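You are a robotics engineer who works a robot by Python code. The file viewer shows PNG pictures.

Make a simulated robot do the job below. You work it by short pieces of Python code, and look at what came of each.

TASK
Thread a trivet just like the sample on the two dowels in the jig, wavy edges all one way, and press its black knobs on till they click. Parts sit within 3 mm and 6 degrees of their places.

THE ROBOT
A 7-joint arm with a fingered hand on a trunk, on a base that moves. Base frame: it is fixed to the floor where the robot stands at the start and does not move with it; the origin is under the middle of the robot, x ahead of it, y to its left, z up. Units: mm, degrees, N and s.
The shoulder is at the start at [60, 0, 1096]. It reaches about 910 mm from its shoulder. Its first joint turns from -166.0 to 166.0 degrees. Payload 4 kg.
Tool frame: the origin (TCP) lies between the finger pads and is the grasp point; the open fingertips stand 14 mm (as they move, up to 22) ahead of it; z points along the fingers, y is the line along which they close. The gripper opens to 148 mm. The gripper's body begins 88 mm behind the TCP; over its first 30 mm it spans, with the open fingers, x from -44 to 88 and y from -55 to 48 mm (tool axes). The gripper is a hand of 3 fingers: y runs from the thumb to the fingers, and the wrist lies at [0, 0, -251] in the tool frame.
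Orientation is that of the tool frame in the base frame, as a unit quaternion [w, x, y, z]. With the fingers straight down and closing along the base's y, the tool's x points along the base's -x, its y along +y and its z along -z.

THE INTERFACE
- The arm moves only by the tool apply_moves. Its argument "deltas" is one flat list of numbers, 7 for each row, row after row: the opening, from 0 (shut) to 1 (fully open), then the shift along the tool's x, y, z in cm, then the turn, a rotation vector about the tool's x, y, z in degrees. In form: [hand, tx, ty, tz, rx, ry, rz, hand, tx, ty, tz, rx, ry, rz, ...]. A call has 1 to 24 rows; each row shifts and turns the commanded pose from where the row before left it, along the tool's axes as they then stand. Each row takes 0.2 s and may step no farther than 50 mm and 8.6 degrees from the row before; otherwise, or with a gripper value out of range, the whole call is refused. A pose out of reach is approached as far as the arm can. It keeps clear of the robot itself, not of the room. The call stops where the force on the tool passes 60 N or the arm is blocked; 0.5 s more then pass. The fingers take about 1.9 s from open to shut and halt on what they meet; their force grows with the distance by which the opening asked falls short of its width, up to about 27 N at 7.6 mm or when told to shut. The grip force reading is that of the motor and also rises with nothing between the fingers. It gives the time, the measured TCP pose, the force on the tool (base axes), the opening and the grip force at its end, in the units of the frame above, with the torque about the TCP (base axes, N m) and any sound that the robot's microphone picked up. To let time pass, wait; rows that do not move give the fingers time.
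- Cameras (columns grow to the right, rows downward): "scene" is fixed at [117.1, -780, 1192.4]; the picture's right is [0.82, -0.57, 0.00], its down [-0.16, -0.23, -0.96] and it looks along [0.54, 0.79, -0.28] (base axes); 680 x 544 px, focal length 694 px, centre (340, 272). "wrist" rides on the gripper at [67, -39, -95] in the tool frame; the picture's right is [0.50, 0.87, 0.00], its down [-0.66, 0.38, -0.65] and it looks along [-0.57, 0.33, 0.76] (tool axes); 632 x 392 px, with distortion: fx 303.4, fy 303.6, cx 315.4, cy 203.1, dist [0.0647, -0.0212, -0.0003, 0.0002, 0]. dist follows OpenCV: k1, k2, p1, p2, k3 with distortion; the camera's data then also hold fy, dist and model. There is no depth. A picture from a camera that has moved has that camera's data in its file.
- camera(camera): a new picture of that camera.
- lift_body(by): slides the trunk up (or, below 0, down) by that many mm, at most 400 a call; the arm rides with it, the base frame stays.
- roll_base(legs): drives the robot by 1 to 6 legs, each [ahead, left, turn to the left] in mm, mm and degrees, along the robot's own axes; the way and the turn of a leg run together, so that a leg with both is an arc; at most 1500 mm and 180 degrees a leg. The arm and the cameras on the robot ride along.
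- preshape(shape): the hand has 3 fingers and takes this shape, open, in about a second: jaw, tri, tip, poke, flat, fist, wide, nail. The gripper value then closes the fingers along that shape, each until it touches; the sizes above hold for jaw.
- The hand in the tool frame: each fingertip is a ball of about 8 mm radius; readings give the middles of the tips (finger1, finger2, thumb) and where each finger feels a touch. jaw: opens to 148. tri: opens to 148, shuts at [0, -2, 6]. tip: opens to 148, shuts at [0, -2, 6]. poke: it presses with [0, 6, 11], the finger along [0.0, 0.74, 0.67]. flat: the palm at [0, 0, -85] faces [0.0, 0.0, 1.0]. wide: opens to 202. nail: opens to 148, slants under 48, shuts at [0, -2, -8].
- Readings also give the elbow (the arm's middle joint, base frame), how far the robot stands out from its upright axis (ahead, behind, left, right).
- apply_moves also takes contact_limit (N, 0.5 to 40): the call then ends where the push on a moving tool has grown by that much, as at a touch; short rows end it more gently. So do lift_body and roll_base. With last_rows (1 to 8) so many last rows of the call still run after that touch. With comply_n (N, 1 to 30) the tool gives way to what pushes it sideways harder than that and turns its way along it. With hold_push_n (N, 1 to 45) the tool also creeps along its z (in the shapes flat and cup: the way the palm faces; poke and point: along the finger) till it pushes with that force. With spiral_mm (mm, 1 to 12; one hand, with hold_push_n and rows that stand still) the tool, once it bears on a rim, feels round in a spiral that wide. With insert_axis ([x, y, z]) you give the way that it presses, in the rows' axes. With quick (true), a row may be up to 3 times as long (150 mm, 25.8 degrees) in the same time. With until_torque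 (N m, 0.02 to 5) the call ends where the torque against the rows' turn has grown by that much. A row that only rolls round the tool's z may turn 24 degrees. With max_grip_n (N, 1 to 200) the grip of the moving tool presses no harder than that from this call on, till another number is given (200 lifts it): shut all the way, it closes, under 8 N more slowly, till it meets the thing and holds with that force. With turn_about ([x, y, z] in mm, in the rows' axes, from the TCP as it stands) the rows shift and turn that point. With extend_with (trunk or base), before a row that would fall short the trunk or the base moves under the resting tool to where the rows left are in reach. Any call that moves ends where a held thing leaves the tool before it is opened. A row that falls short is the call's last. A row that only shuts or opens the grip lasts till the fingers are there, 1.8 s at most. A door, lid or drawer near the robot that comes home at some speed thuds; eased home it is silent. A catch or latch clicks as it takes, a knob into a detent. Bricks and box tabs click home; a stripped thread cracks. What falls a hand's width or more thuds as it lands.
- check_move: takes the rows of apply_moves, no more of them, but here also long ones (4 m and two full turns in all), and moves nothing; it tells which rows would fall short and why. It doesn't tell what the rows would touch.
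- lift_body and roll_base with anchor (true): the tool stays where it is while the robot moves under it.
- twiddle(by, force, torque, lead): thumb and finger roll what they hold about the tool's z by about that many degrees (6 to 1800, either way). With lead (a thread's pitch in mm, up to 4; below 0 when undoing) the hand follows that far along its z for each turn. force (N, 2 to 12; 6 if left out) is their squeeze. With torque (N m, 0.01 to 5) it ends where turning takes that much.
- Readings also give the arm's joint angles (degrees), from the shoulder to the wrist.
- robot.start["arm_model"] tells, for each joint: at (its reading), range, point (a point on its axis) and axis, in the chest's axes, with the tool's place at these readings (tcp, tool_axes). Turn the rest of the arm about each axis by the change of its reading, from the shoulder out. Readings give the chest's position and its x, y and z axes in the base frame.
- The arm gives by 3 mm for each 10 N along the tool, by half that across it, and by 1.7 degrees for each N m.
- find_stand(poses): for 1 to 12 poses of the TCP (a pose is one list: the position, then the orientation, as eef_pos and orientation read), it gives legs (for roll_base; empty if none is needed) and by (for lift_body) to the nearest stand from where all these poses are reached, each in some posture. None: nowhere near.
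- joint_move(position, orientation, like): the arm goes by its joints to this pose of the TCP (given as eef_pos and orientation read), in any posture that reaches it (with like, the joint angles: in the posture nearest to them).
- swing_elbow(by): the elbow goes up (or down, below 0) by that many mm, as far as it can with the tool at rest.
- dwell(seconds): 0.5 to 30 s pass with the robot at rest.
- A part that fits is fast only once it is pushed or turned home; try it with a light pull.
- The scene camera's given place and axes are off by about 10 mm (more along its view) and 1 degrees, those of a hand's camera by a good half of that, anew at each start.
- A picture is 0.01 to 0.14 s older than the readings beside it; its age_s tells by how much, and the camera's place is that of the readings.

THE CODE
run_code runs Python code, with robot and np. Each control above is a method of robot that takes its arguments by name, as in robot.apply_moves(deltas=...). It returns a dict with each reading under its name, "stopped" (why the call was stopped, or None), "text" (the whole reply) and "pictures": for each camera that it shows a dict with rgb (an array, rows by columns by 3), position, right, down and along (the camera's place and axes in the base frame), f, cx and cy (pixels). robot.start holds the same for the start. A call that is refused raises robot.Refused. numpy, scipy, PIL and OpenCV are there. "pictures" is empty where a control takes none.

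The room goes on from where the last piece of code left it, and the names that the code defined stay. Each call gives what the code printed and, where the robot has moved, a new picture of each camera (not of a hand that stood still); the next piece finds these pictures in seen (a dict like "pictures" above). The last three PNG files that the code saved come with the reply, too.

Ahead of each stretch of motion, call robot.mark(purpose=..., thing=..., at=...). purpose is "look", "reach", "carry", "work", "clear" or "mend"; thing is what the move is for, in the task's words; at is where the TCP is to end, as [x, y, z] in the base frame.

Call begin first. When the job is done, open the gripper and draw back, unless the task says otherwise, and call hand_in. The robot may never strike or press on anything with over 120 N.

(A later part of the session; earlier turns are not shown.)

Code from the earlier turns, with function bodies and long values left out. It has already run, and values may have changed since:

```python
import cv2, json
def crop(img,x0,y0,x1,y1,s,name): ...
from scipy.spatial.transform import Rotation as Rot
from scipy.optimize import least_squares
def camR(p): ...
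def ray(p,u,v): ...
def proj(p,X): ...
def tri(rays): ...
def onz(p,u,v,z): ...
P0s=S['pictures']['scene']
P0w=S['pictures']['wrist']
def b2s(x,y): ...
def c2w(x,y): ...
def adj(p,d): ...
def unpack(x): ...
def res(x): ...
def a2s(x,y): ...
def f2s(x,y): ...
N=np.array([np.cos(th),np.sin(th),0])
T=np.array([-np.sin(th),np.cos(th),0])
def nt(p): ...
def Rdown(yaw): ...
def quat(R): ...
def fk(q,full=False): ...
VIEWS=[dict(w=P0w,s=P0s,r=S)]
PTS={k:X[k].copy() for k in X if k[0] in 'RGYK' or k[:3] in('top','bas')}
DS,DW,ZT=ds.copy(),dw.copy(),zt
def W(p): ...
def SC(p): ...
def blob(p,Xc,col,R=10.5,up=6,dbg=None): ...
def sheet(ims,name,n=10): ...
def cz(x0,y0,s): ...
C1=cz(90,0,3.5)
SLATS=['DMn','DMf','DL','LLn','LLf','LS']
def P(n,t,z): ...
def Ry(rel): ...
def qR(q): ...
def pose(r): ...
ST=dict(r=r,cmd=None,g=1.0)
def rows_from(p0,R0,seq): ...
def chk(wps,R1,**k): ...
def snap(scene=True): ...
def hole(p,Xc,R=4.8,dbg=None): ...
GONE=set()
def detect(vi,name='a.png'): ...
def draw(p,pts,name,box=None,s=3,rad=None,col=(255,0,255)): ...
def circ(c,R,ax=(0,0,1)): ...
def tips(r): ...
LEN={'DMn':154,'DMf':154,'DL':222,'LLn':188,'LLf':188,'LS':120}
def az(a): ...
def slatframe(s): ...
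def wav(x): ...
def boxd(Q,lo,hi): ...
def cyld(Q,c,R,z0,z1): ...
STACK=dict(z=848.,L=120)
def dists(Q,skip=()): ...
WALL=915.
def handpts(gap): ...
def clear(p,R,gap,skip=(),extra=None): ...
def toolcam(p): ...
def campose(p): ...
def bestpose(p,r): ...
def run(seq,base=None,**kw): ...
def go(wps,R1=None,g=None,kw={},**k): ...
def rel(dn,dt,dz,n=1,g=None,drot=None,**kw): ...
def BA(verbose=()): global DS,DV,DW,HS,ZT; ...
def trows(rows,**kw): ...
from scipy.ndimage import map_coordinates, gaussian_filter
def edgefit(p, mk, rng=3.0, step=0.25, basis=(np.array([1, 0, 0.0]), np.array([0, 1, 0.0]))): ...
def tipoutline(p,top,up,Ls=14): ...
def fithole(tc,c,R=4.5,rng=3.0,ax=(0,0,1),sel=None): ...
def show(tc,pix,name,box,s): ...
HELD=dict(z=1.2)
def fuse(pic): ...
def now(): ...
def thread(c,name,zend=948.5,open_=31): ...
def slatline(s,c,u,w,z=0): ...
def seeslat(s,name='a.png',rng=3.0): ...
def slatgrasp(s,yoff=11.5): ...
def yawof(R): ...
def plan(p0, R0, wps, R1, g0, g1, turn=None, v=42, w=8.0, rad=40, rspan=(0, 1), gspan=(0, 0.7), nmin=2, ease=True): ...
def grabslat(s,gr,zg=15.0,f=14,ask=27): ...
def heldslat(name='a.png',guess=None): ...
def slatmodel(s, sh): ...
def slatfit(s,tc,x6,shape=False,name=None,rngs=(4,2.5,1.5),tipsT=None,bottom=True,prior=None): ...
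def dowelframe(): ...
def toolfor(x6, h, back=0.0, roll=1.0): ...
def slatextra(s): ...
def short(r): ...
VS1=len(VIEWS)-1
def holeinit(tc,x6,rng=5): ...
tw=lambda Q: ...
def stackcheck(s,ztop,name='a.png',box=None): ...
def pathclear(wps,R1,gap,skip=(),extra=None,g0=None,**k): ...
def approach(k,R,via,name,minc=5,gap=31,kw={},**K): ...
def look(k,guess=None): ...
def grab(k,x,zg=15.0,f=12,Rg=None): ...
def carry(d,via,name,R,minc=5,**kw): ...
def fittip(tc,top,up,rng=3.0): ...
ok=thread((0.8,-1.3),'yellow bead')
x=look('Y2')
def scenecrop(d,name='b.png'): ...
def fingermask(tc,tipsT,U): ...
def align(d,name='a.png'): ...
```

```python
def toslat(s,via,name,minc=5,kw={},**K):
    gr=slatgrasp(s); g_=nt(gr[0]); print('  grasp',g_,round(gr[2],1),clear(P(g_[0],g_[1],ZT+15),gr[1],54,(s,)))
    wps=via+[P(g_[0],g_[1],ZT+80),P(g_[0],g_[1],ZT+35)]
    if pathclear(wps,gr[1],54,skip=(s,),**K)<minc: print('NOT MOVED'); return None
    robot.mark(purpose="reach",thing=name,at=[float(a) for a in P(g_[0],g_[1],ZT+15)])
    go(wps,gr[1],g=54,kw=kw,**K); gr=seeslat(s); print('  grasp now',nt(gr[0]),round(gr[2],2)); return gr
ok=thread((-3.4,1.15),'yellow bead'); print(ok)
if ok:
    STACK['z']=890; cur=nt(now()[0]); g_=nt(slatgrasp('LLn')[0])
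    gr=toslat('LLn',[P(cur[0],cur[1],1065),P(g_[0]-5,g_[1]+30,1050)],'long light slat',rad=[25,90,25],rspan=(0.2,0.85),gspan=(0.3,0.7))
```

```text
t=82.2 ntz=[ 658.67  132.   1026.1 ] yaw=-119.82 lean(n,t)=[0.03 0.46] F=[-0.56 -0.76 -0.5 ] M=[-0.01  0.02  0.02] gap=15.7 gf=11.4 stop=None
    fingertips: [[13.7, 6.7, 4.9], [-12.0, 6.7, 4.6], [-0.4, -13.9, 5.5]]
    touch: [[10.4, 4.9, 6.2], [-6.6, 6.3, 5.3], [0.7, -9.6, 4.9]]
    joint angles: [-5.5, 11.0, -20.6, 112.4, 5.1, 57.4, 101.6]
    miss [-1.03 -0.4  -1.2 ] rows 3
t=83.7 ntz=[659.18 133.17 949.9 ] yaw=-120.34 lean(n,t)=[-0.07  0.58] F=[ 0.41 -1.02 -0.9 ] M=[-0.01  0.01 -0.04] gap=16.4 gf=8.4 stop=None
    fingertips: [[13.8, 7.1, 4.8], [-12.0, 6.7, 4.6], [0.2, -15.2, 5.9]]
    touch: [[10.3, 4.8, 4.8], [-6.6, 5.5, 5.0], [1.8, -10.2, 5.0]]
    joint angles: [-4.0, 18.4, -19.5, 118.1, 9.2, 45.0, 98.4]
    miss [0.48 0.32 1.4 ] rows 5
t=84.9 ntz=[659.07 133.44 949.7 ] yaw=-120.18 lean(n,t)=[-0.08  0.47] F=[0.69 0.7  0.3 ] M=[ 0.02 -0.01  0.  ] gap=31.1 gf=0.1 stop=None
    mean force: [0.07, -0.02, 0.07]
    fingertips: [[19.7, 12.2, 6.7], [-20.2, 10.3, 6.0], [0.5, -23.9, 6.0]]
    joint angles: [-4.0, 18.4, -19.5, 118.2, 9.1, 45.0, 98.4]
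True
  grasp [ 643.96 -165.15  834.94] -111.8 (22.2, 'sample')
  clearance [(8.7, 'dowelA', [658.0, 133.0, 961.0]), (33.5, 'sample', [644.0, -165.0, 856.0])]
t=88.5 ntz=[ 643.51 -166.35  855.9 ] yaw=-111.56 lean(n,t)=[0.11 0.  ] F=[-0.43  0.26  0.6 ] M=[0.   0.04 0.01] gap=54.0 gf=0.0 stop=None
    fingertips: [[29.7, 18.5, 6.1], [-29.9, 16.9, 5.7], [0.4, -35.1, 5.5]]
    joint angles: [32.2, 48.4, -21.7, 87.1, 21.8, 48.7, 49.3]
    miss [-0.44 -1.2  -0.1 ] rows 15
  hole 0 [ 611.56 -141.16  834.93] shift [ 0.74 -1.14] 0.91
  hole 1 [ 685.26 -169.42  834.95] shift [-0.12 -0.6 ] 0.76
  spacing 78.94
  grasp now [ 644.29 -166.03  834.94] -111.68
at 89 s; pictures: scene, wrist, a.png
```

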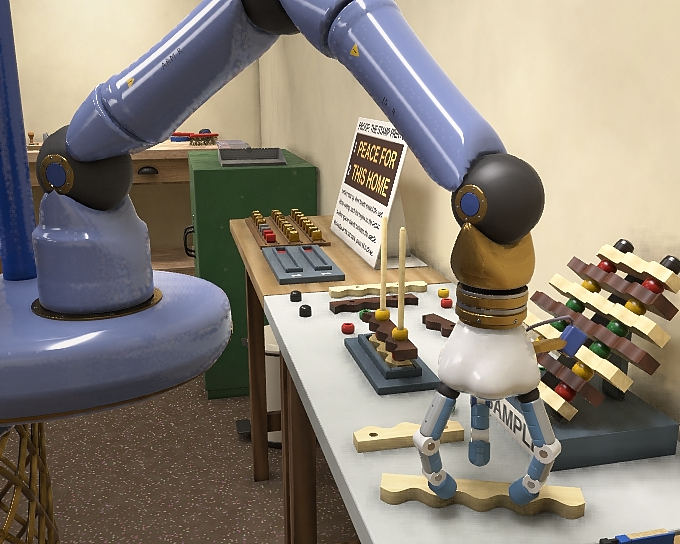

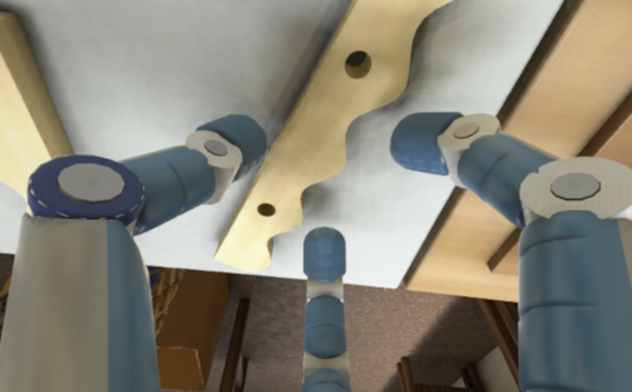

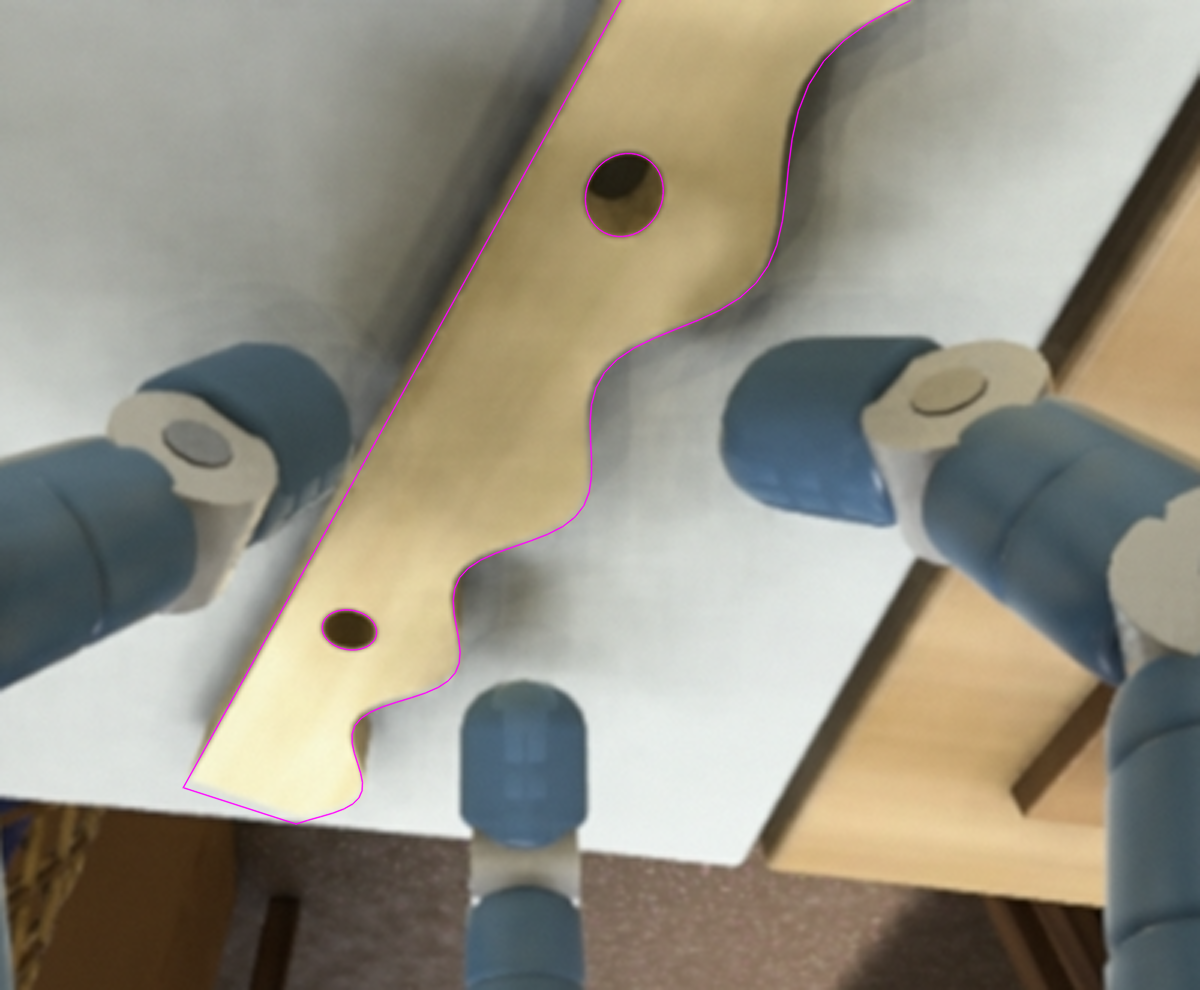

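```python
def heldfit(s,name='a.png',x6=None):
    p,R=now(); tc=toolcam(ST['pic']); x6=HELD.get('x',np.r_[0,-7.5,HELD['z'],-2,0,0]) if x6 is None else x6
    x=slatfit(s,tc,holeinit(tc,x6),name=name,tipsT=np.array(ST['r']['fingertips']),rngs=(4,3,2,1.5)); HELD['x']=x; return x
def carryslat(s,via,name,minc=5,kw={},**K):
    tp,tR=toolfor(HELD['x'],20,17); wps=via+[tp]
    if pathclear(wps,tR,27,skip=(s,),extra=slatextra(s),**K)<minc: print('NOT MOVED'); return None
    GONE.add(s); robot.mark(purpose="carry",thing=name,at=[float(a) for a in P(653,173,950)])
    go(wps,tR,kw=kw,**K); x=heldfit(s)
    p,R=now(); tc=toolcam(ST['pic']); top=R.T@(PTS['topA']-p); up=R.T@np.array([0,0,1.])
    f,s_=fithole(tc,top,R=2.4,ax=up); f2,s2=fittip(tc,top,up); HELD['off']=R@((f+f2)/2-top); print('  dowel offset by top face',nt(R@(f-top)),round(s_,2),'by outline',nt(R@(f2-top)),round(s2,2))
    u,v=proj(tc,f)[0]; show(tc,[np.repeat(proj(tc,circ(f,2.4,up)),1,0),tipoutline(tc,f2,up)[0]],'b.png',(int(u)-30,max(int(v)-35,0),int(u)+30,int(v)+25),8)
    return x
if grabslat('LLn',gr):
    x=heldfit('LLn','c.png'); cur=nt(now()[0])
    x=carryslat('LLn',[P(cur[0],cur[1],900),P(610,-60,1066),P(615,150,1066)],'long light slat onto the dowels',rad=[30,70,30],rspan=(0.1,0.85),v=40)
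```

```text
t=89.6 ntz=[ 644.8  -165.52  837.6 ] yaw=-111.71 lean(n,t)=[0.11 0.  ] F=[ 0.24 -0.87 -0.2 ] M=[-0.01 -0.01 -0.01] gap=54.0 gf=0.0 stop=None
    fingertips: [[29.7, 18.5, 6.1], [-29.9, 16.9, 5.7], [0.4, -35.1, 5.5]]
    joint angles: [32.6, 50.3, -21.0, 86.9, 22.4, 47.0, 48.9]
    miss [0.5  0.51 1.6 ] rows 2
t=91.8 ntz=[ 647.   -159.69  838.8 ] yaw=-111.56 lean(n,t)=[0.11 0.  ] F=[0.63 0.04 0.4 ] M=[ 0.01  0.02 -0.01] gap=31.8 gf=14.6 stop=None
    mean force: [0.09, 0.24, 0.24]
    fingertips: [[12.9, 10.7, 3.1], [-13.9, 12.2, 2.9], [-0.5, -24.4, 5.8]]
    touch: [[11.9, 7.5, 4.4], [-12.5, 7.0, 5.0], [-0.1, -18.9, 5.0]]
    joint angles: [31.8, 50.0, -21.0, 87.5, 22.4, 46.6, 49.5]
  top of it at tool z 2.55
  holes [-41.4   -7.3    2.55] [38.6  -7.9   2.55]
  fit [-1.47 -7.57  2.67 -2.76 -0.05 -0.4 ] sd [0.05 0.05 0.13 0.26 0.09 0.04] rms 0.38 n 173
  clearance [(23.3, 'dowelB', [637.0, 171.0, 1059.0]), (24.9, 'sample', [647.0, -160.0, 849.0]), (33.1, 'dowelA', [622.0, 153.0, 1064.0])]
t=95.3 ntz=[ 637.85  172.68 1059.5 ] yaw=-180.86 lean(n,t)=[ 2.73 -0.06] F=[-0.72  0.47  0.  ] M=[-0.01  0.02 -0.02] gap=32.5 gf=13.9 stop=None
    fingertips: [[14.8, 8.3, 3.9], [-15.6, 8.5, 3.2], [0.2, -24.8, 6.6]]
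    touch: [[12.2, 3.6, 4.6], [-13.5, 4.9, 3.3], [0.1, -19.9, 5.0]]
    joint angles: [-19.9, 2.0, -27.9, 116.5, 1.4, 59.1, 171.4]
    miss [1.23 1.51 0.1 ] rows 15
  holes [-41.67  -9.09   2.63] [38.73 -9.55  2.71]
  fit [-1.32 -9.21  2.82 -3.21 -0.3  -0.38] sd [0.07 0.06 0.16 0.29 0.11 0.05] rms 0.51 n 165
  dowel offset by top face [-0.5   0.5  -0.02] 0.52 by outline [0.4  0.2  0.02] 0.34
at 95 s; pictures: scene, wrist, c.png, a.png, b.png
```

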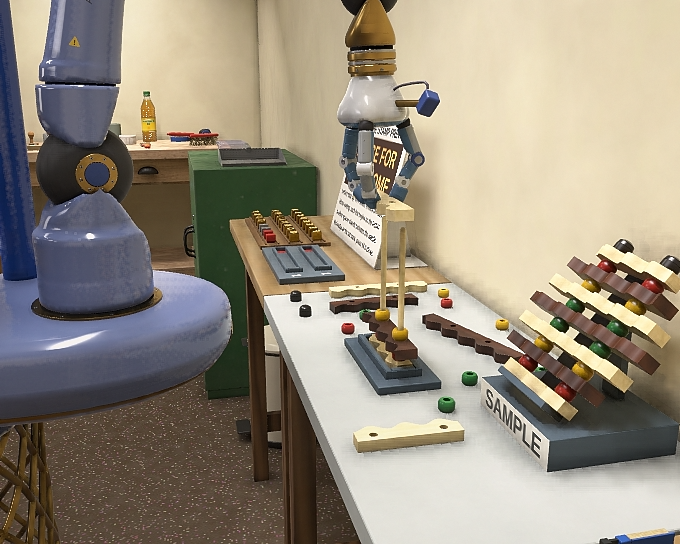

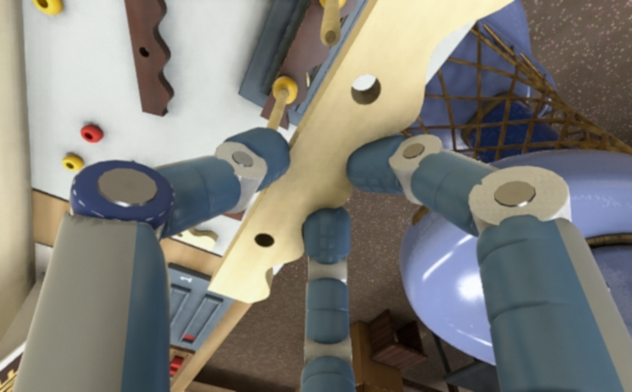

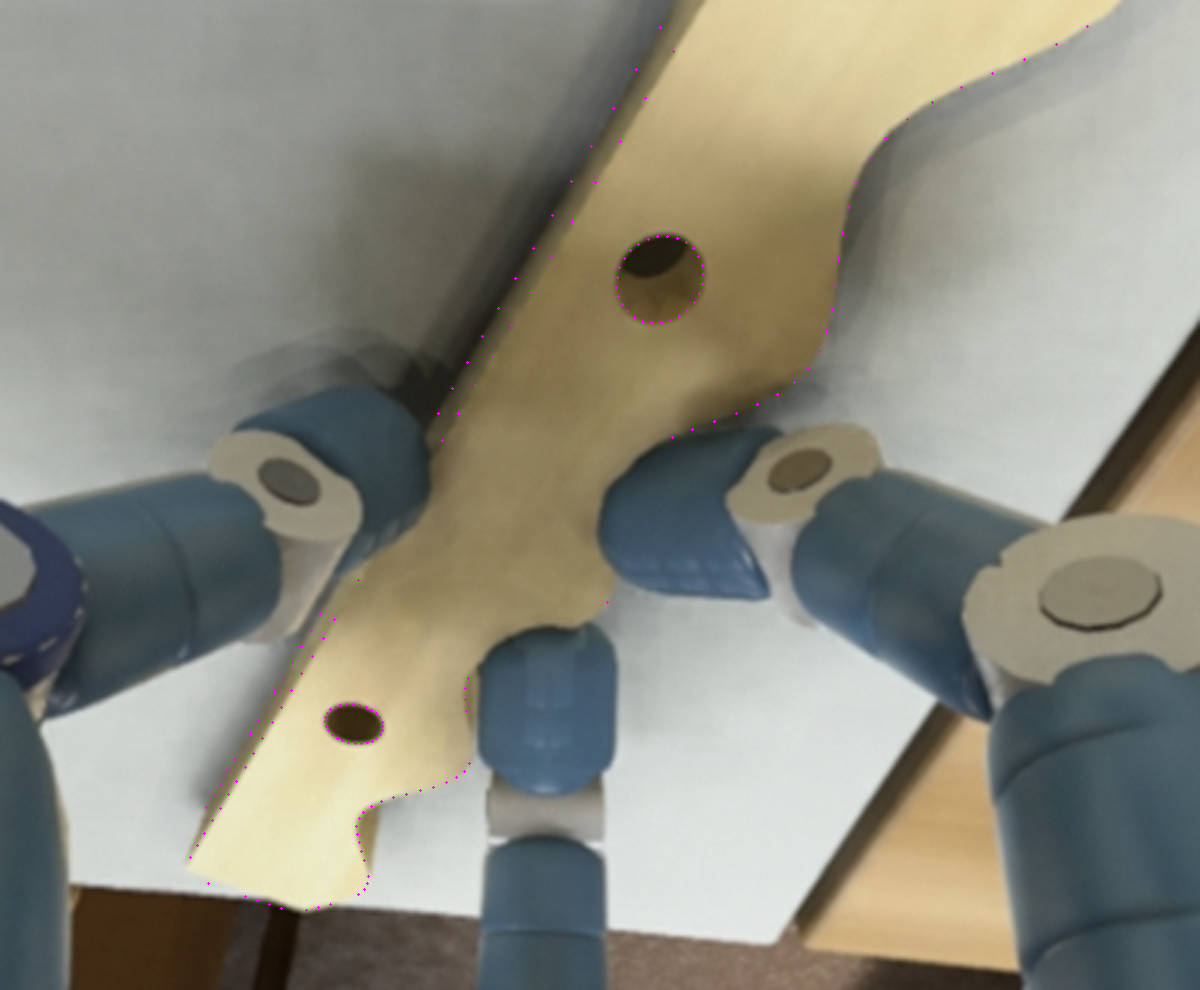

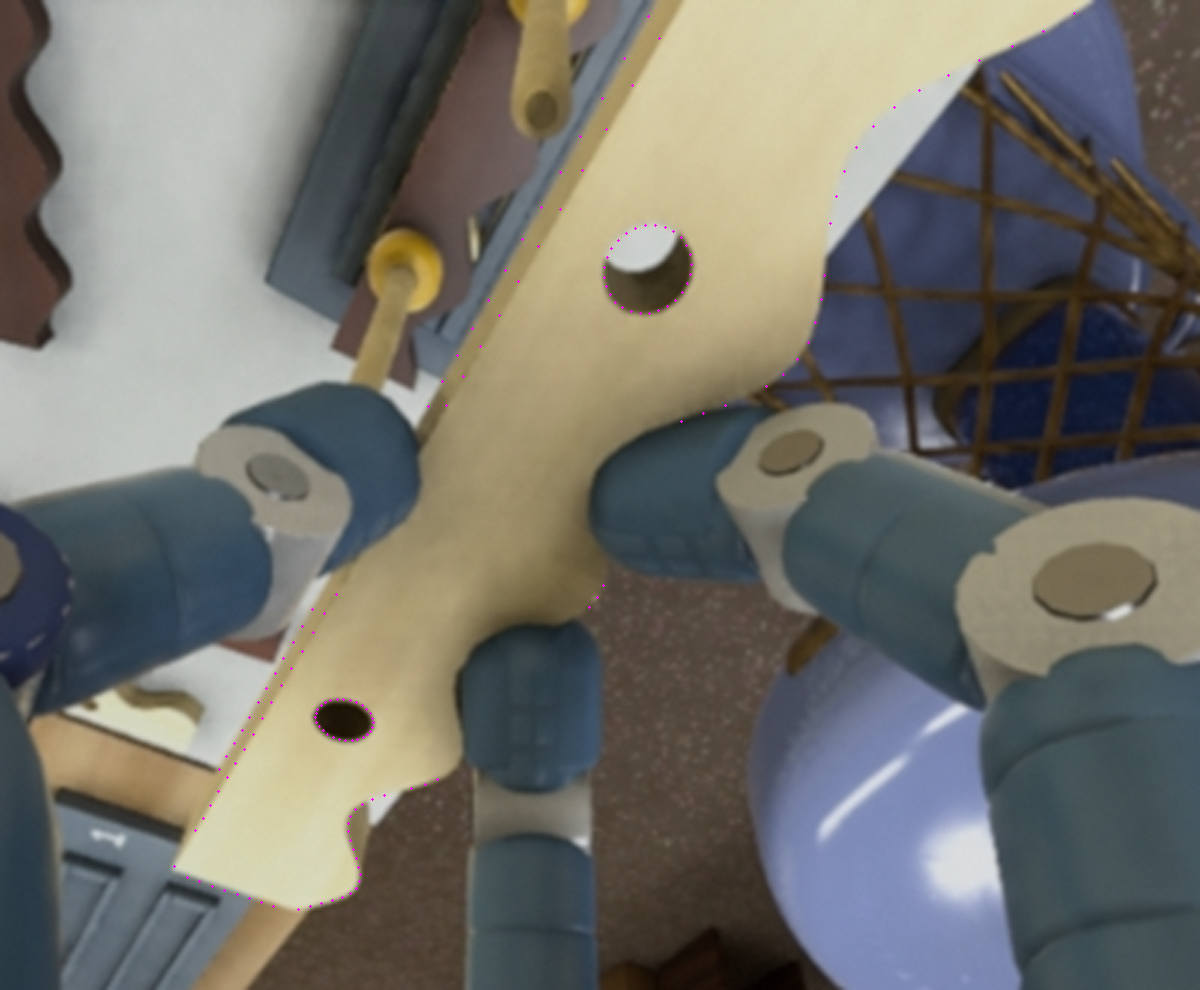

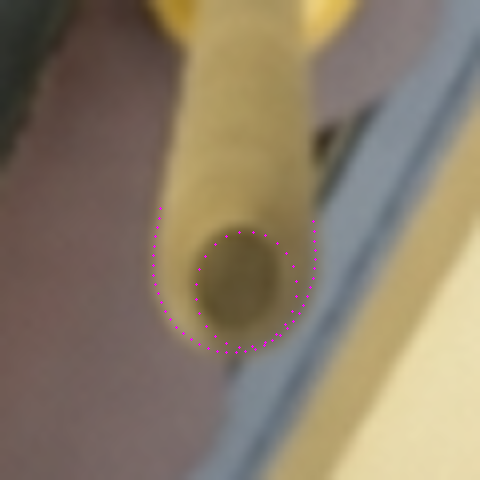

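```python
def threadslat(s,name,zend,off=None,release=True):
    p,R=now(); off=HELD['off'] if off is None else off
    tp,tR=toolfor(HELD['x'],4.5); tp=tp+off
    r=run([(p+(tp-p)*np.array([a,a,b]),tR,ST['g']) for a,b in [(0.5,0.3),(0.9,0.7),(1,1)]],(p,R))
    x=heldfit(s,'a.png'); p,R=now(); t2,R2=toolfor(x,4.5); e=nt(t2+off*0.5-p); ey=(yawof(R2)-yawof(R)+180)%360-180; print('  left to correct',e,round(ey,2))
    if np.linalg.norm(e[:2])>3.5 or abs(ey)>2: return False
    c=0.75*e; Rn=Rot.from_rotvec([0,0,np.radians(ey*0.6)]).as_matrix()@R
    r=run([(p+P(c[0],c[1],dz),Rn,ST['g']) for dz in (-1.5,-10,-20)],(p,R),contact_limit=3)
    if r['stopped'] or r['force'][2]>2.5: return False
    p,R=now(); r=rel(0,0,zend-p[2],6 if p[2]-zend>55 else 4 if p[2]-zend>25 else 3)
    if r['stopped'] or r['force'][2]>4 or not release: return False
    robot.mark(purpose="clear",thing=name,at=r['eef_pos'])
    ST['g']=50/148; trows([(0,0,0)]); return True
ok=threadslat('LLn','long light slat',947.5,off=P(0.2,0.2,0)); print(ok)
stackcheck('LLn',903.3,'b.png')
```

```text
t=96.3 ntz=[ 652.87  169.83 1045.3 ] yaw=-181.17 lean(n,t)=[ 3.17 -0.23] F=[ 0.5  -1.52 -1.4 ] M=[ 0.03  0.02 -0.01] gap=32.6 gf=14.2 stop=None
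    fingertips: [[14.8, 8.3, 3.9], [-16.6, 9.2, 4.3], [0.2, -24.8, 6.6]]
    touch: [[12.4, 4.3, 4.3], [-14.6, 5.2, 4.0], [0.3, -20.0, 4.7]]
    joint angles: [-19.1, 5.6, -28.1, 115.7, 3.5, 56.3, 169.9]
    miss [ 0.71 -1.79  1.4 ] rows 3
  holes [-41.62  -9.15   2.6 ] [38.58 -9.07  3.04]
  fit [-1.58 -8.95  3.19 -1.84 -0.55 -0.  ] sd [0.05 0.05 0.13 0.26 0.1  0.04] rms 0.48 n 169
  left to correct [-0.96  0.68  0.34] 0.79
t=97.6 ntz=[ 652.69  171.37 1025.  ] yaw=-180.70 lean(n,t)=[ 3.15 -0.06] F=[0.61 0.89 0.  ] M=[ 0.01 -0.01  0.  ] gap=32.6 gf=14.0 stop=None
    fingertips: [[14.8, 8.3, 3.9], [-16.6, 9.2, 4.3], [0.2, -24.8, 6.6]]
    touch: [[13.7, 4.7, 4.3], [-14.0, 4.7, 3.9], [-0.8, -19.6, 4.8]]
    joint angles: [-18.7, 7.2, -27.9, 117.7, 4.7, 52.9, 168.4]
    miss [0.07 0.33 0.82] rows 3
t=99.4 ntz=[652.43 171.49 950.  ] yaw=-180.85 lean(n,t)=[ 3.08 -0.16] F=[-0.8   0.65 -0.6 ] M=[0.01 0.02 0.01] gap=32.6 gf=14.4 stop=None
    fingertips: [[14.8, 8.3, 3.9], [-16.6, 9.2, 4.3], [0.2, -24.8, 6.6]]
    touch: [[12.2, 3.6, 3.9], [-13.4, 4.8, 4.6], [-0.4, -19.8, 4.5]]
    joint angles: [-16.1, 15.5, -26.2, 123.6, 11.1, 39.8, 162.6]
    miss [0.02 0.35 2.5 ] rows 6
t=100.8 ntz=[652.52 171.52 949.6 ] yaw=-180.69 lean(n,t)=[ 3.18 -0.22] F=[ 0.56 -0.32  0.9 ] M=[0.   0.   0.01] gap=50.2 gf=0.1 stop=None
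    mean force: [-0.06, 0.16, -0.12]
    fingertips: [[28.3, 14.9, 6.7], [-27.9, 15.6, 4.7], [0.1, -32.8, 5.4]]
    joint angles: [-16.1, 15.5, -26.2, 123.7, 11.2, 39.7, 162.6]
True
at 101 s; pictures: scene, wrist, a.png, b.png
```

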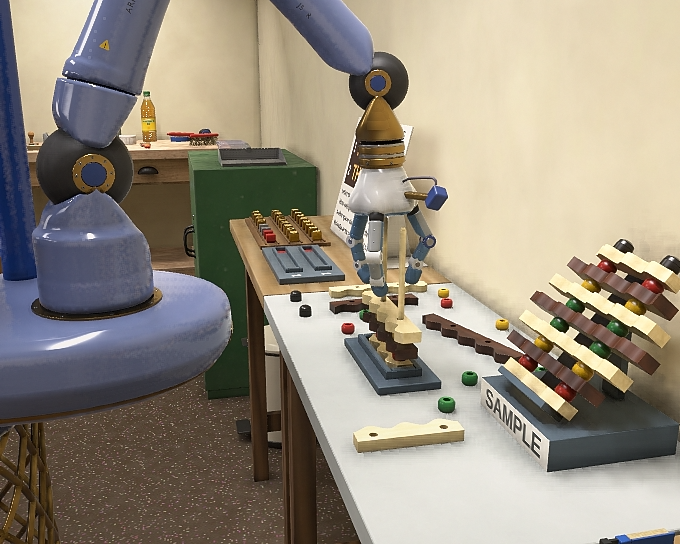

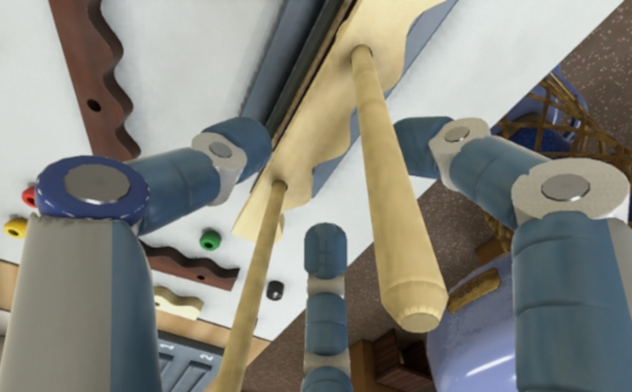

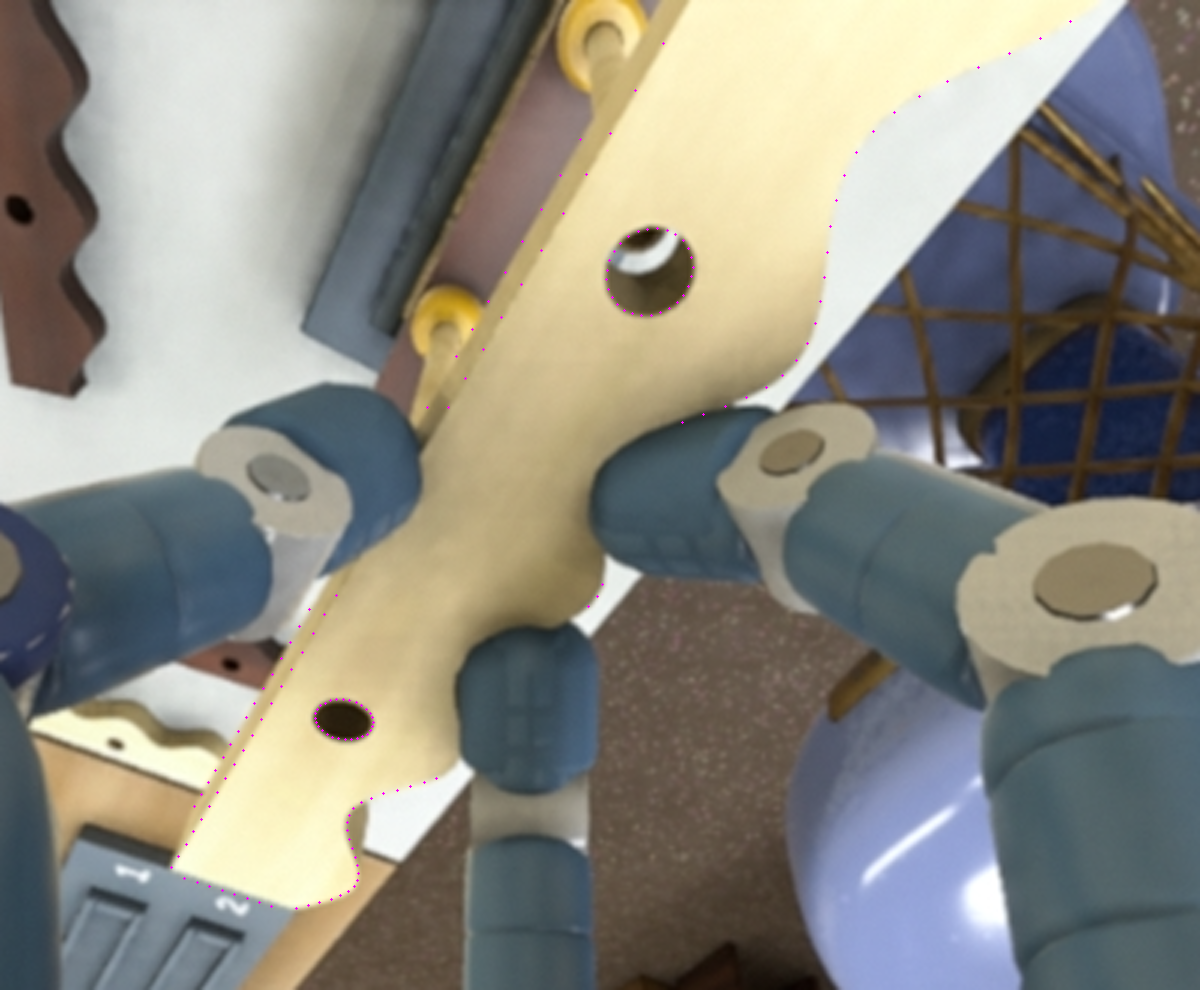

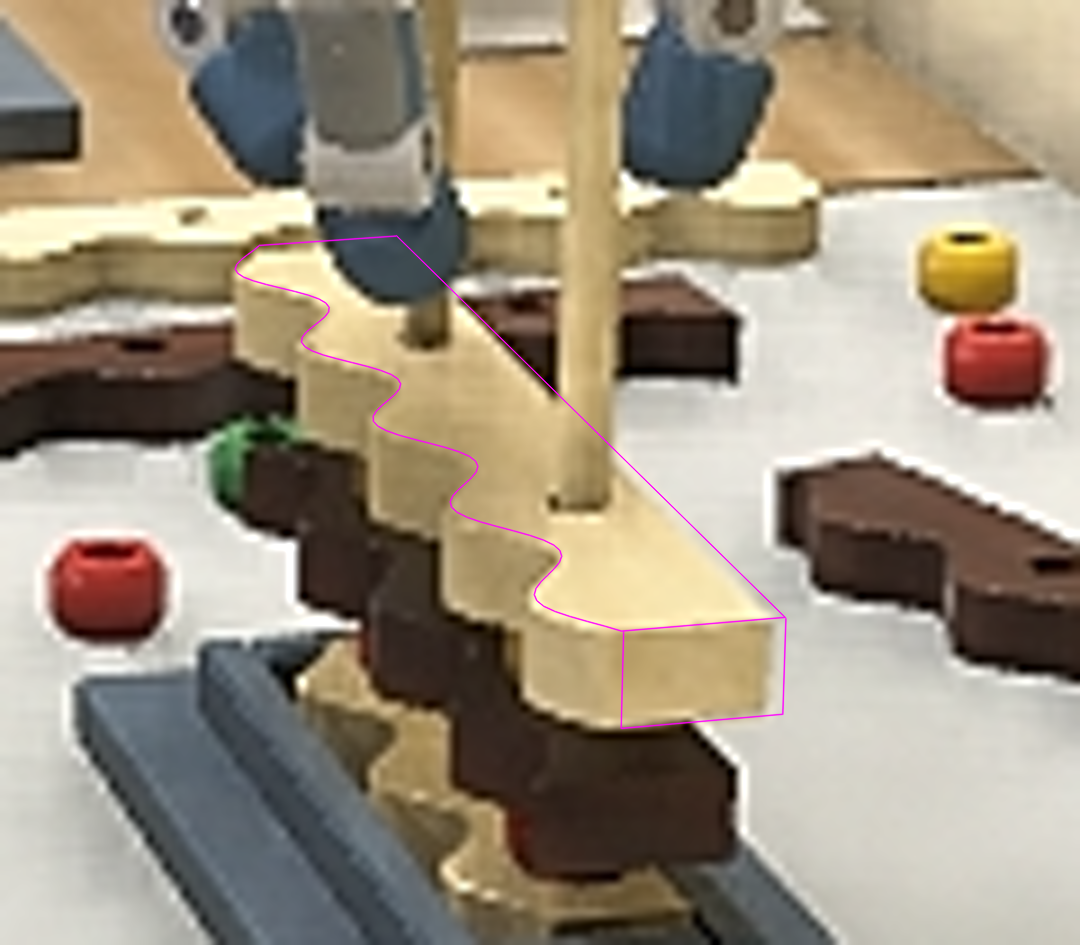

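```python
A4=cz(460,220,4)
sL=[(273,572),(335,497),(397,418),(462,342),(525,262),(588,187)]; sR=[(422,688),(490,605),(560,517),(630,433),(702,348),(772,265)]
wL=[(462,748),(437,805),(408,872),(381,936),(352,1003),(322,1074)]; wR=[(270,675),(241,738),(208,806),(176,873),(141,945)]
def sframe(x):
    Rz=Rot.from_rotvec([0,0,np.radians(x[4])]).as_matrix(); a=np.radians(x[3])
    return P(*x[:3]),Rz@T,Rz@P(np.sin(a),0,np.cos(a)),Rz@P(-np.cos(a),0,np.sin(a))
def rs(x):
    c,u,ax,w=sframe(x); r=[]
    for lst,sg,p,cv in [(sL,1,SC(P0s),A4),(sR,-1,SC(P0s),A4),(wL,1,W(VIEWS[1]['w']),C1),(wR,-1,W(VIEWS[1]['w']),C1)]:
        for i,q in enumerate(lst): r+=list(proj(p,c+sg*40*u+ax*(14+28*i))[0]-cv(*q))
    return np.array(r)
so=least_squares(rs,[760,-48,875,40,0]); print(so.x,np.sqrt(np.mean(so.fun**2))); SF=sframe(so.x)
# length of the longest slat, from the view over the far dowel
v=VIEWS[9]; pw=adj(v['w'],DW+DV[9]); c,u,w=slatframe('DL')
pw2=adj(VIEWS[VS1]['w'],DW+DV[VS1])
LEN['DL']=222
draw(pw2,[slatline('DL',c,u,w)],'b.png',(90,0,220,130),7)
SLEN=[120,154.6,188.6,222,188.6,154.6,120]
def samplelines():
    c,u,ax,w=SF; out=[]
    for i,L in enumerate(SLEN):
        for dz in (-7,7):
            xs=np.linspace(-L/2,L/2,60); cc=c+ax*(28*i+dz); out.append(np.vstack([cc+np.outer(xs,u)+np.outer(wav(xs),w),cc+L/2*u-11*w,cc-L/2*u-11*w,cc-L/2*u+wav(L/2)*w]))
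    return out
draw(SC(P0s),samplelines(),'a.png',(470,220,680,480),4)
draw(pw,samplelines()+[slatline('DL',c,u,w)],'c.png',(230,60,520,392),3)
```

```text
[762.21 -47.05 877.19  39.37   0.19] 0.4732855519290364
at 101 s; pictures: b.png, a.png, c.png
```

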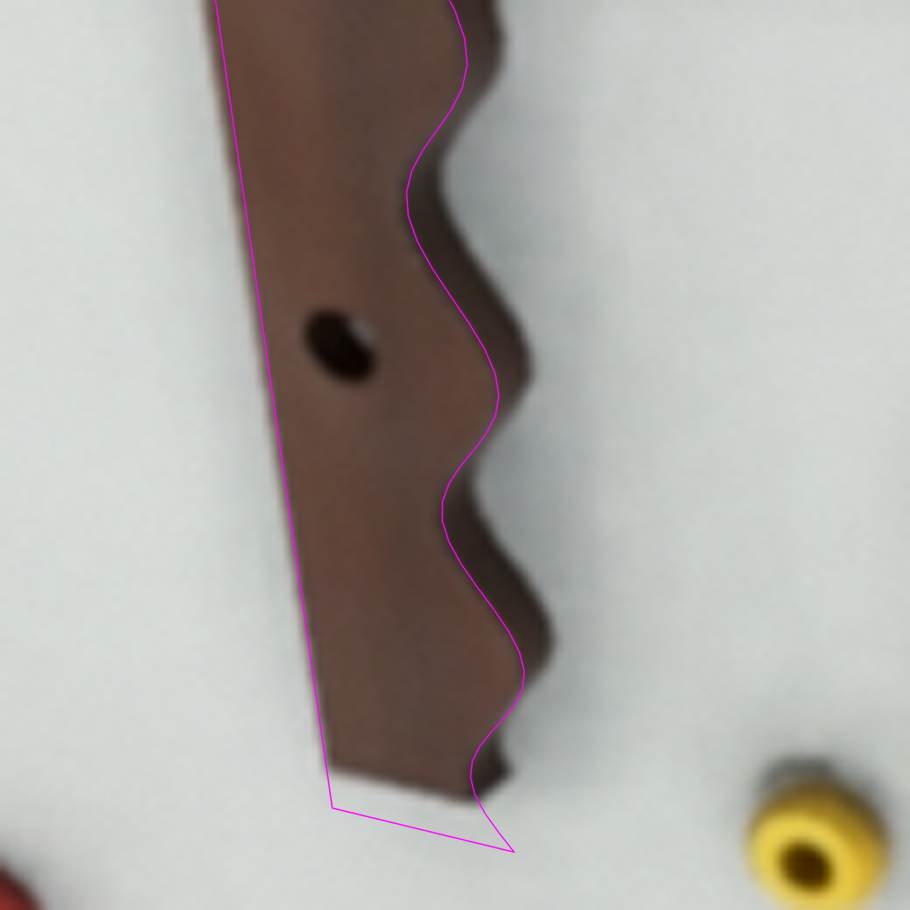

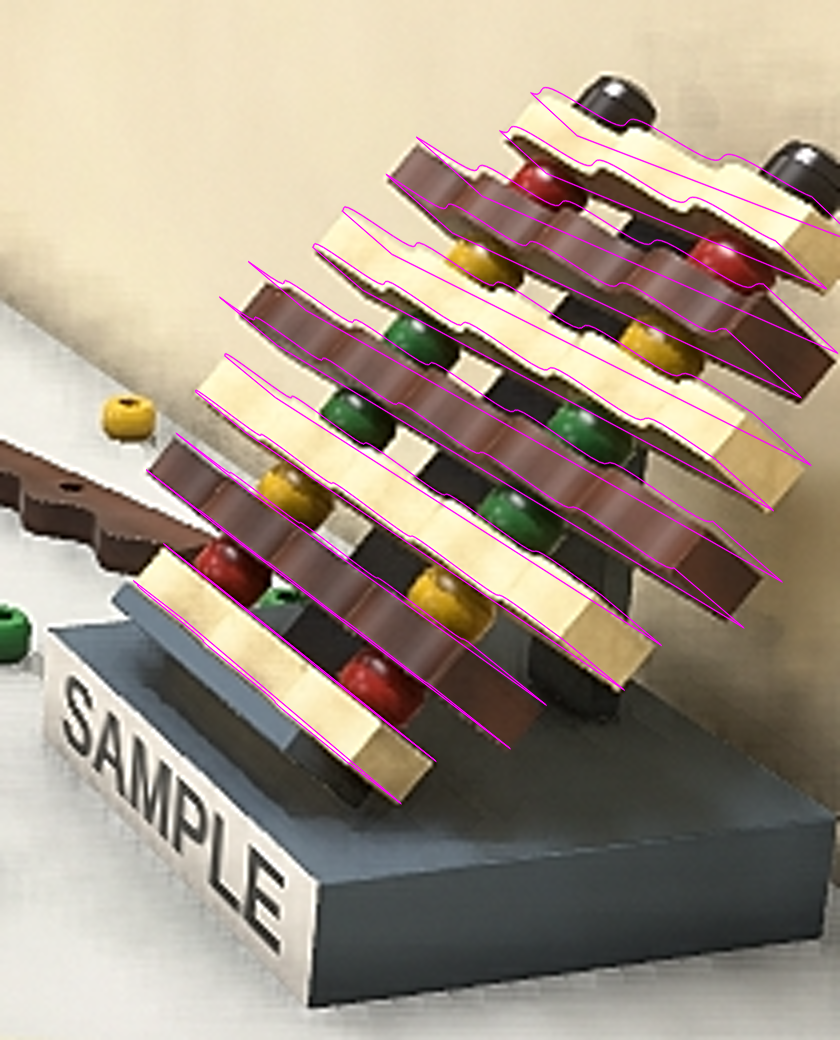

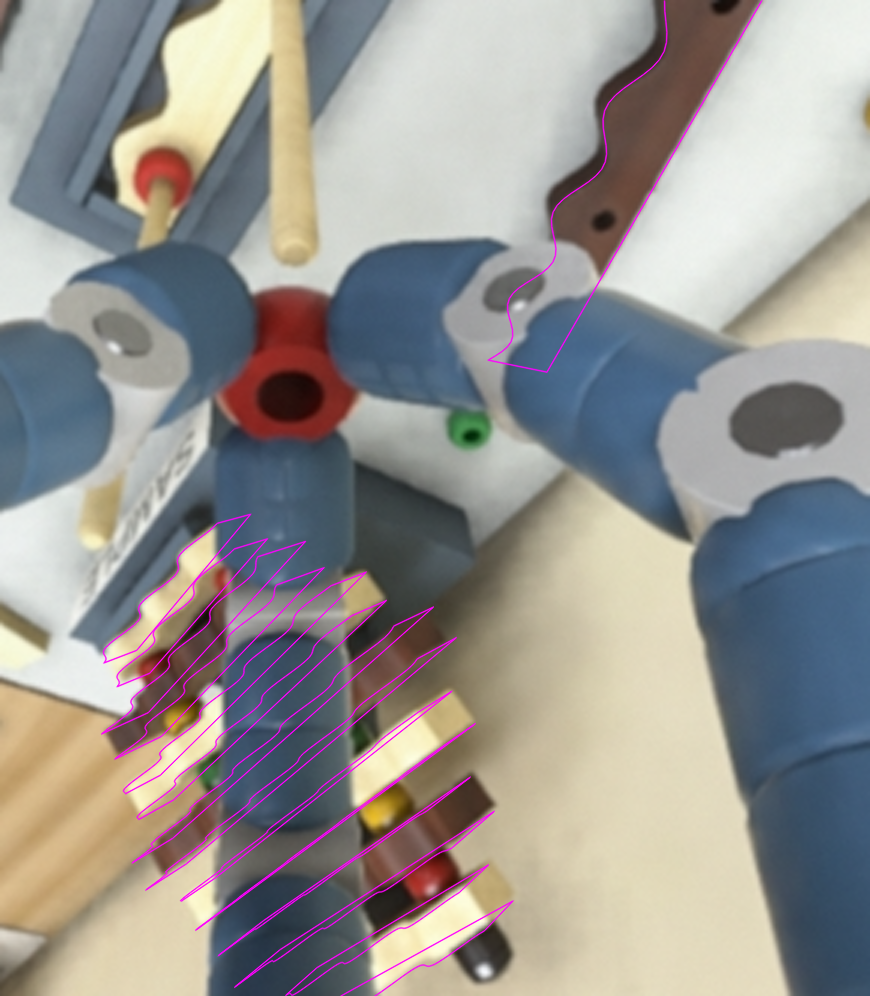

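```python
LEN['DL']=206; SLEN[3]=206
print('skirting at floor',[nt(onz(W(P0w),*q,0)) for q in [(192.5,70),(297,172)]])
print('table back edge',[nt(onz(W(VIEWS[VS1]['w']),*q,ZT)) for q in [(15,10),(22,180)]])
STACK['n']=3
def dists(Q,skip=()):
    out={}; Qn=np.c_[Q@N,Q@T,Q[:,2]]
    for k in PTS:
        if k[0] in 'RGYK' and k not in GONE and k not in skip: out[k]=cyld(Q,PTS[k],10.2,ZT,ZT+(14 if k[0]!='K' else 18))
    for s in SLATS:
        if s in GONE or s in skip: continue
        c,u,w=slatframe(s); x=(Q-c)@u; y=(Q-c)@w; xs=np.linspace(-LEN[s]/2,LEN[s]/2,60)
        d=np.hypot(x[:,None]-xs,np.maximum(np.maximum(y[:,None]-wav(xs),-11-y[:,None]),0)).min(1)
        out[s]=np.hypot(d,np.maximum(Q[:,2]-ZT-14,0))
    for s in 'AB':
        if s not in skip: out['dowel'+s]=cyld(Q,PTS['top'+s],4,ZT,PTS['top'+s][2])
    out['jig']=np.minimum(boxd(Qn,[618,83,800],[703,262,831]),boxd(Qn,[634,103,800],[682,242,843]))
    if 'stack' not in skip: out['stack']=np.min([boxd(Qn,[641,172.5-SLEN[i]/2,833+28*i],[673,172.5+SLEN[i]/2,847.5+28*i]) for i in range(STACK['n'])],axis=0)
    out['samplebase']=boxd(Qn,[732,-123,800],[890,33,848])
    c,u,ax,w=SF; Qs=np.c_[(Q-c)@u,(Q-c)@w,(Q-c)@ax]
    out['sample']=np.min([boxd(Qs,[-L/2,-11,28*i-7],[L/2,20,28*i+7]) for i,L in enumerate(SLEN)]+[boxd(Qs,[-51,-30,-14],[51,22,192])],axis=0)
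    out['wall']=WALL-Qn[:,0]
    return out
def Rt(yaw,ln=0.,lt=0.):
    # the hand's body leans by ln toward +n and lt toward +t (degrees)
    v=np.cross([0,0,1.],P(ln,lt,0)); return Rot.from_rotvec(np.radians(v)).as_matrix()@Ry(yaw)
def best(k,yaws,leans,gap=31,top=6):
    o=[]
    for y in yaws:
        for ln,lt in leans:
            R=Rt(y,ln,lt); zg=9+19*np.sin(np.radians(np.hypot(ln,lt)))*0.8; p=np.r_[PTS[k][:2],ZT+zg]-R[:,2]*6
            c=min(clear(p+[0,0,h],R,gap,(k,)) for h in (0,25,50,80,110,140)); o.append((c,y,ln,lt))
    print(k,sorted(o,reverse=True)[:top])
Y=range(-240,61,10)
for k in ['G1','G2','G3']: best(k,Y,[(0,0)],top=8)
best('G1',Y,[(-5,0),(-8,0),(-5,-5),(0,-5)])
for l in (8,12,15,18): best('G4',Y,[(0,l),(-l*0.38,l*0.92)],top=4)
for l in (5,8,11,14): best('Y4',Y,[(-l,0)],top=4)
```

```text
skirting at floor [array([ 903.56, -154.24,    0.  ]), array([896.29, 451.72,   0.  ])]
table back edge [array([900.2 , 303.15, 821.  ]), array([899.63, 532.23, 821.  ])]
G1 [((13.6, 'sample'), -240, 0, 0), ((12.3, 'dowelA'), 0, 0, 0), ((6.8, 'sample'), 10, 0, 0), ((6.8, 'sample'), -230, 0, 0), ((6.1, 'dowelA'), -30, 0, 0), ((3.1, 'samplebase'), -40, 0, 0), ((3.1, 'samplebase'), -160, 0, 0), ((1.7, 'dowelA'), -10, 0, 0)]
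G2 [((7.0, 'sample'), -30, 0, 0), ((7.0, 'sample'), -50, 0, 0), ((7.0, 'sample'), -70, 0, 0), ((6.4, 'sample'), 60, 0, 0), ((6.4, 'sample'), -40, 0, 0), ((6.4, 'sample'), -60, 0, 0), ((6.4, 'sample'), -80, 0, 0), ((4.4, 'sample'), -20, 0, 0)]
G3 [((16.0, 'DMf'), -30, 0, 0), ((16.0, 'DMf'), -150, 0, 0), ((13.7, 'DMf'), -20, 0, 0), ((13.7, 'DMf'), -140, 0, 0), ((12.0, 'DMf'), -10, 0, 0), ((12.0, 'DMf'), -40, 0, 0), ((12.0, 'DMf'), -130, 0, 0), ((12.0, 'DMf'), -160, 0, 0)]
G1 [((17.2, 'stack'), -240, -8, 0), ((17.2, 'sample'), 0, -5, -5), ((17.2, 'sample'), -240, -5, -5), ((16.8, 'sample'), -240, -5, 0), ((14.6, 'sample'), 0, 0, -5), ((14.6, 'sample'), -240, 0, -5)]
G4 [((-4.1, 'sample'), 30, 0, 8), ((-4.1, 'sample'), 10, 0, 8), ((-4.1, 'sample'), -10, 0, 8), ((-5.7, 'sample'), 20, 0, 8)]
G4 [((1.7, 'sample'), 10, 0, 12), ((1.5, 'sample'), -10, 0, 12), ((0.8, 'sample'), 20, 0, 12), ((0.8, 'sample'), 0, 0, 12)]
G4 [((6.5, 'sample'), 10, 0, 15), ((6.3, 'sample'), 20, 0, 15), ((6.3, 'sample'), 0, 0, 15), ((2.5, 'sample'), 20, -5.7, 13.8)]
G4 [((9.0, 'DL'), 10, 0, 18), ((7.7, 'sample'), 0, 0, 18), ((7.4, 'sample'), 10, -6.84, 16.560000000000002), ((6.5, 'DL'), 20, -6.84, 16.560000000000002)]
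Y4 [((-2.9, 'wall'), 0, -5, 0), ((-2.9, 'wall'), -240, -5, 0), ((-3.4, 'wall'), 10, -5, 0), ((-3.4, 'wall'), -10, -5, 0)]
Y4 [((2.6, 'wall'), 0, -8, 0), ((2.6, 'wall'), -240, -8, 0), ((0.3, 'wall'), -10, -8, 0), ((-0.6, 'wall'), 10, -8, 0)]
Y4 [((8.1, 'wall'), 0, -11, 0), ((8.1, 'wall'), -240, -11, 0), ((2.9, 'wall'), -10, -11, 0), ((2.0, 'wall'), 10, -11, 0)]
Y4 [((11.6, 'wall'), 0, -14, 0), ((11.6, 'wall'), -240, -14, 0), ((5.5, 'wall'), -10, -14, 0), ((4.6, 'wall'), 10, -14, 0)]
at 101 s; pictures: none, as the robot has not moved
```

```python
cur=nt(now()[0]); b=nt(PTS['G2'])
x=approach('G2',Ry(-72),[P(cur[0],cur[1],1075),P(b[0]-2,b[1]+2,1075)],'first green bead',rad=[25,30,20],rspan=(0.2,0.68),gspan=(0.3,0.6),w=13,kw=dict(quick=True),v=36)
```

```text
clearance [(12.3, 'dowelA', [652.0, 171.0, 958.0]), (13.6, 'sample', [743.0, 92.0, 855.0])]
t=105.4 ntz=[743.13  90.7  855.6 ] yaw=-71.86 lean(n,t)=[ 0.15 -0.07] F=[ 0.26 -0.11  0.5 ] M=[-0.03 -0.01  0.01] gap=30.7 gf=0.1 stop=None
    fingertips: [[20.0, 12.2, 6.3], [-20.2, 11.2, 5.9], [0.3, -23.1, 5.9]]
    joint angles: [6.6, 40.6, -11.8, 100.0, 11.9, 40.4, 46.5]
    miss [-0.18 -0.87  0.6 ] rows 20
  seen G2 [744.23  92.47 827.99] shift [0.91 0.9 ] size 10.7
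at 105 s; pictures: scene, wrist
```

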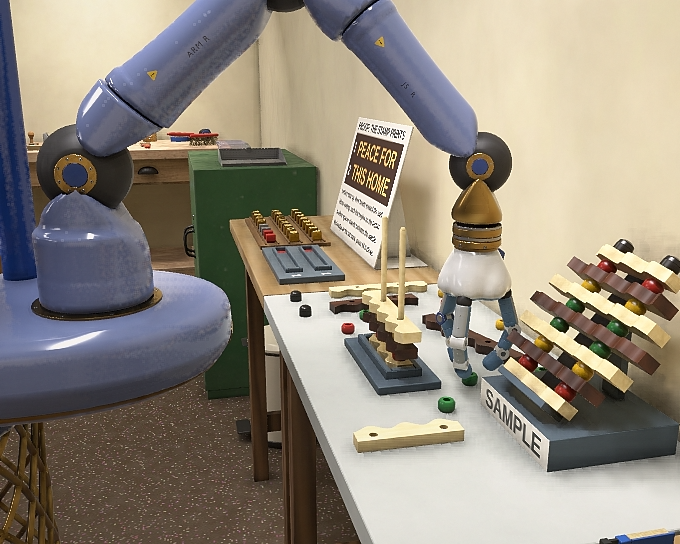

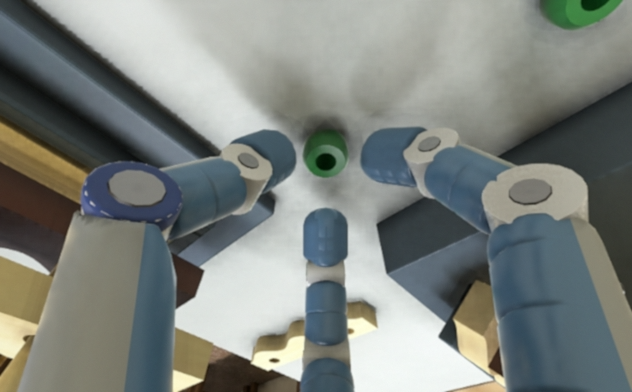

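```python
x=look('G2')
if grab('G2',x):
    cur=nt(now()[0]); c=carry('B',[P(cur[0],cur[1],1078)],'green bead onto the far dowel',Ry(0),rspan=(0.35,0.92),w=13,kw=dict(quick=True),v=38); scenecrop('B')
```

```text
seen G2 [744.2   92.44 827.99] shift [0.89 0.87] size 10.7
t=106.6 ntz=[744.75  92.31 837.1 ] yaw=-71.86 lean(n,t)=[ 0.15 -0.07] F=[-0.31  0.52  0.2 ] M=[-0.03 -0.01 -0.01] gap=30.7 gf=0.1 stop=None
    fingertips: [[20.0, 12.2, 6.3], [-20.2, 11.2, 5.9], [0.3, -23.1, 5.9]]
    joint angles: [6.7, 43.0, -11.3, 99.7, 12.5, 38.4, 46.3]
    miss [ 0.56 -0.13  1.1 ] rows 2
t=107.7 ntz=[744.64  92.05 837.  ] yaw=-71.86 lean(n,t)=[ 0.25 -0.03] F=[ 0.6   0.67 -0.4 ] M=[-0.02  0.01  0.02] gap=15.8 gf=12.2 stop=None
    mean force: [0.21, -0.04, 0.17]
    fingertips: [[14.9, 8.6, 5.8], [-13.1, 6.4, 4.1], [0.3, -14.3, 5.9]]
    touch: [[8.3, 5.6, 5.4], [-7.8, 5.4, 4.6], [1.0, -7.5, 5.6]]
    joint angles: [6.8, 43.0, -11.3, 99.7, 12.5, 38.3, 46.3]
  top of it at tool z 0.62
Traceback (most recent call last):
  File "code59", line 4, in <module>
    cur=nt(now()[0]); c=carry('B',[P(cur[0],cur[1],1078)],'green bead onto the far dowel',Ry(0),rspan=(0.35,0.92),w=13,kw=dict(quick=True),v=38); scenecrop('B')
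                        ~~~~~^^^^^^^^^^^^^^^^^^^^^^^^^^^^^^^^^^^^^^^^^^^^^^^^^^^^^^^^^^^^^^^^^^^^^^^^^^^^^^^^^^^^^^^^^^^^^^^^^^^^^^^^^^^^^^^^^^^
  File "code48", line 18, in carry
    if pathclear(wps,R,0,**kw)<minc: print('NOT MOVED'); return None
       ~~~~~~~~~^^^^^^^^^^^^^^
  File "code47", line 4, in pathclear
    seq=plan(p0,R0,wps,R1,ST['g'],gap/148,**k); c=[clear(p,R,max(g*148,16),skip,extra)+(np.round(nt(p)).tolist(),) for p,R,g in seq]
TypeError: plan() got an unexpected keyword argument 'kw'. Did you mean 'w'?
at 108 s; pictures: scene, wrist
```

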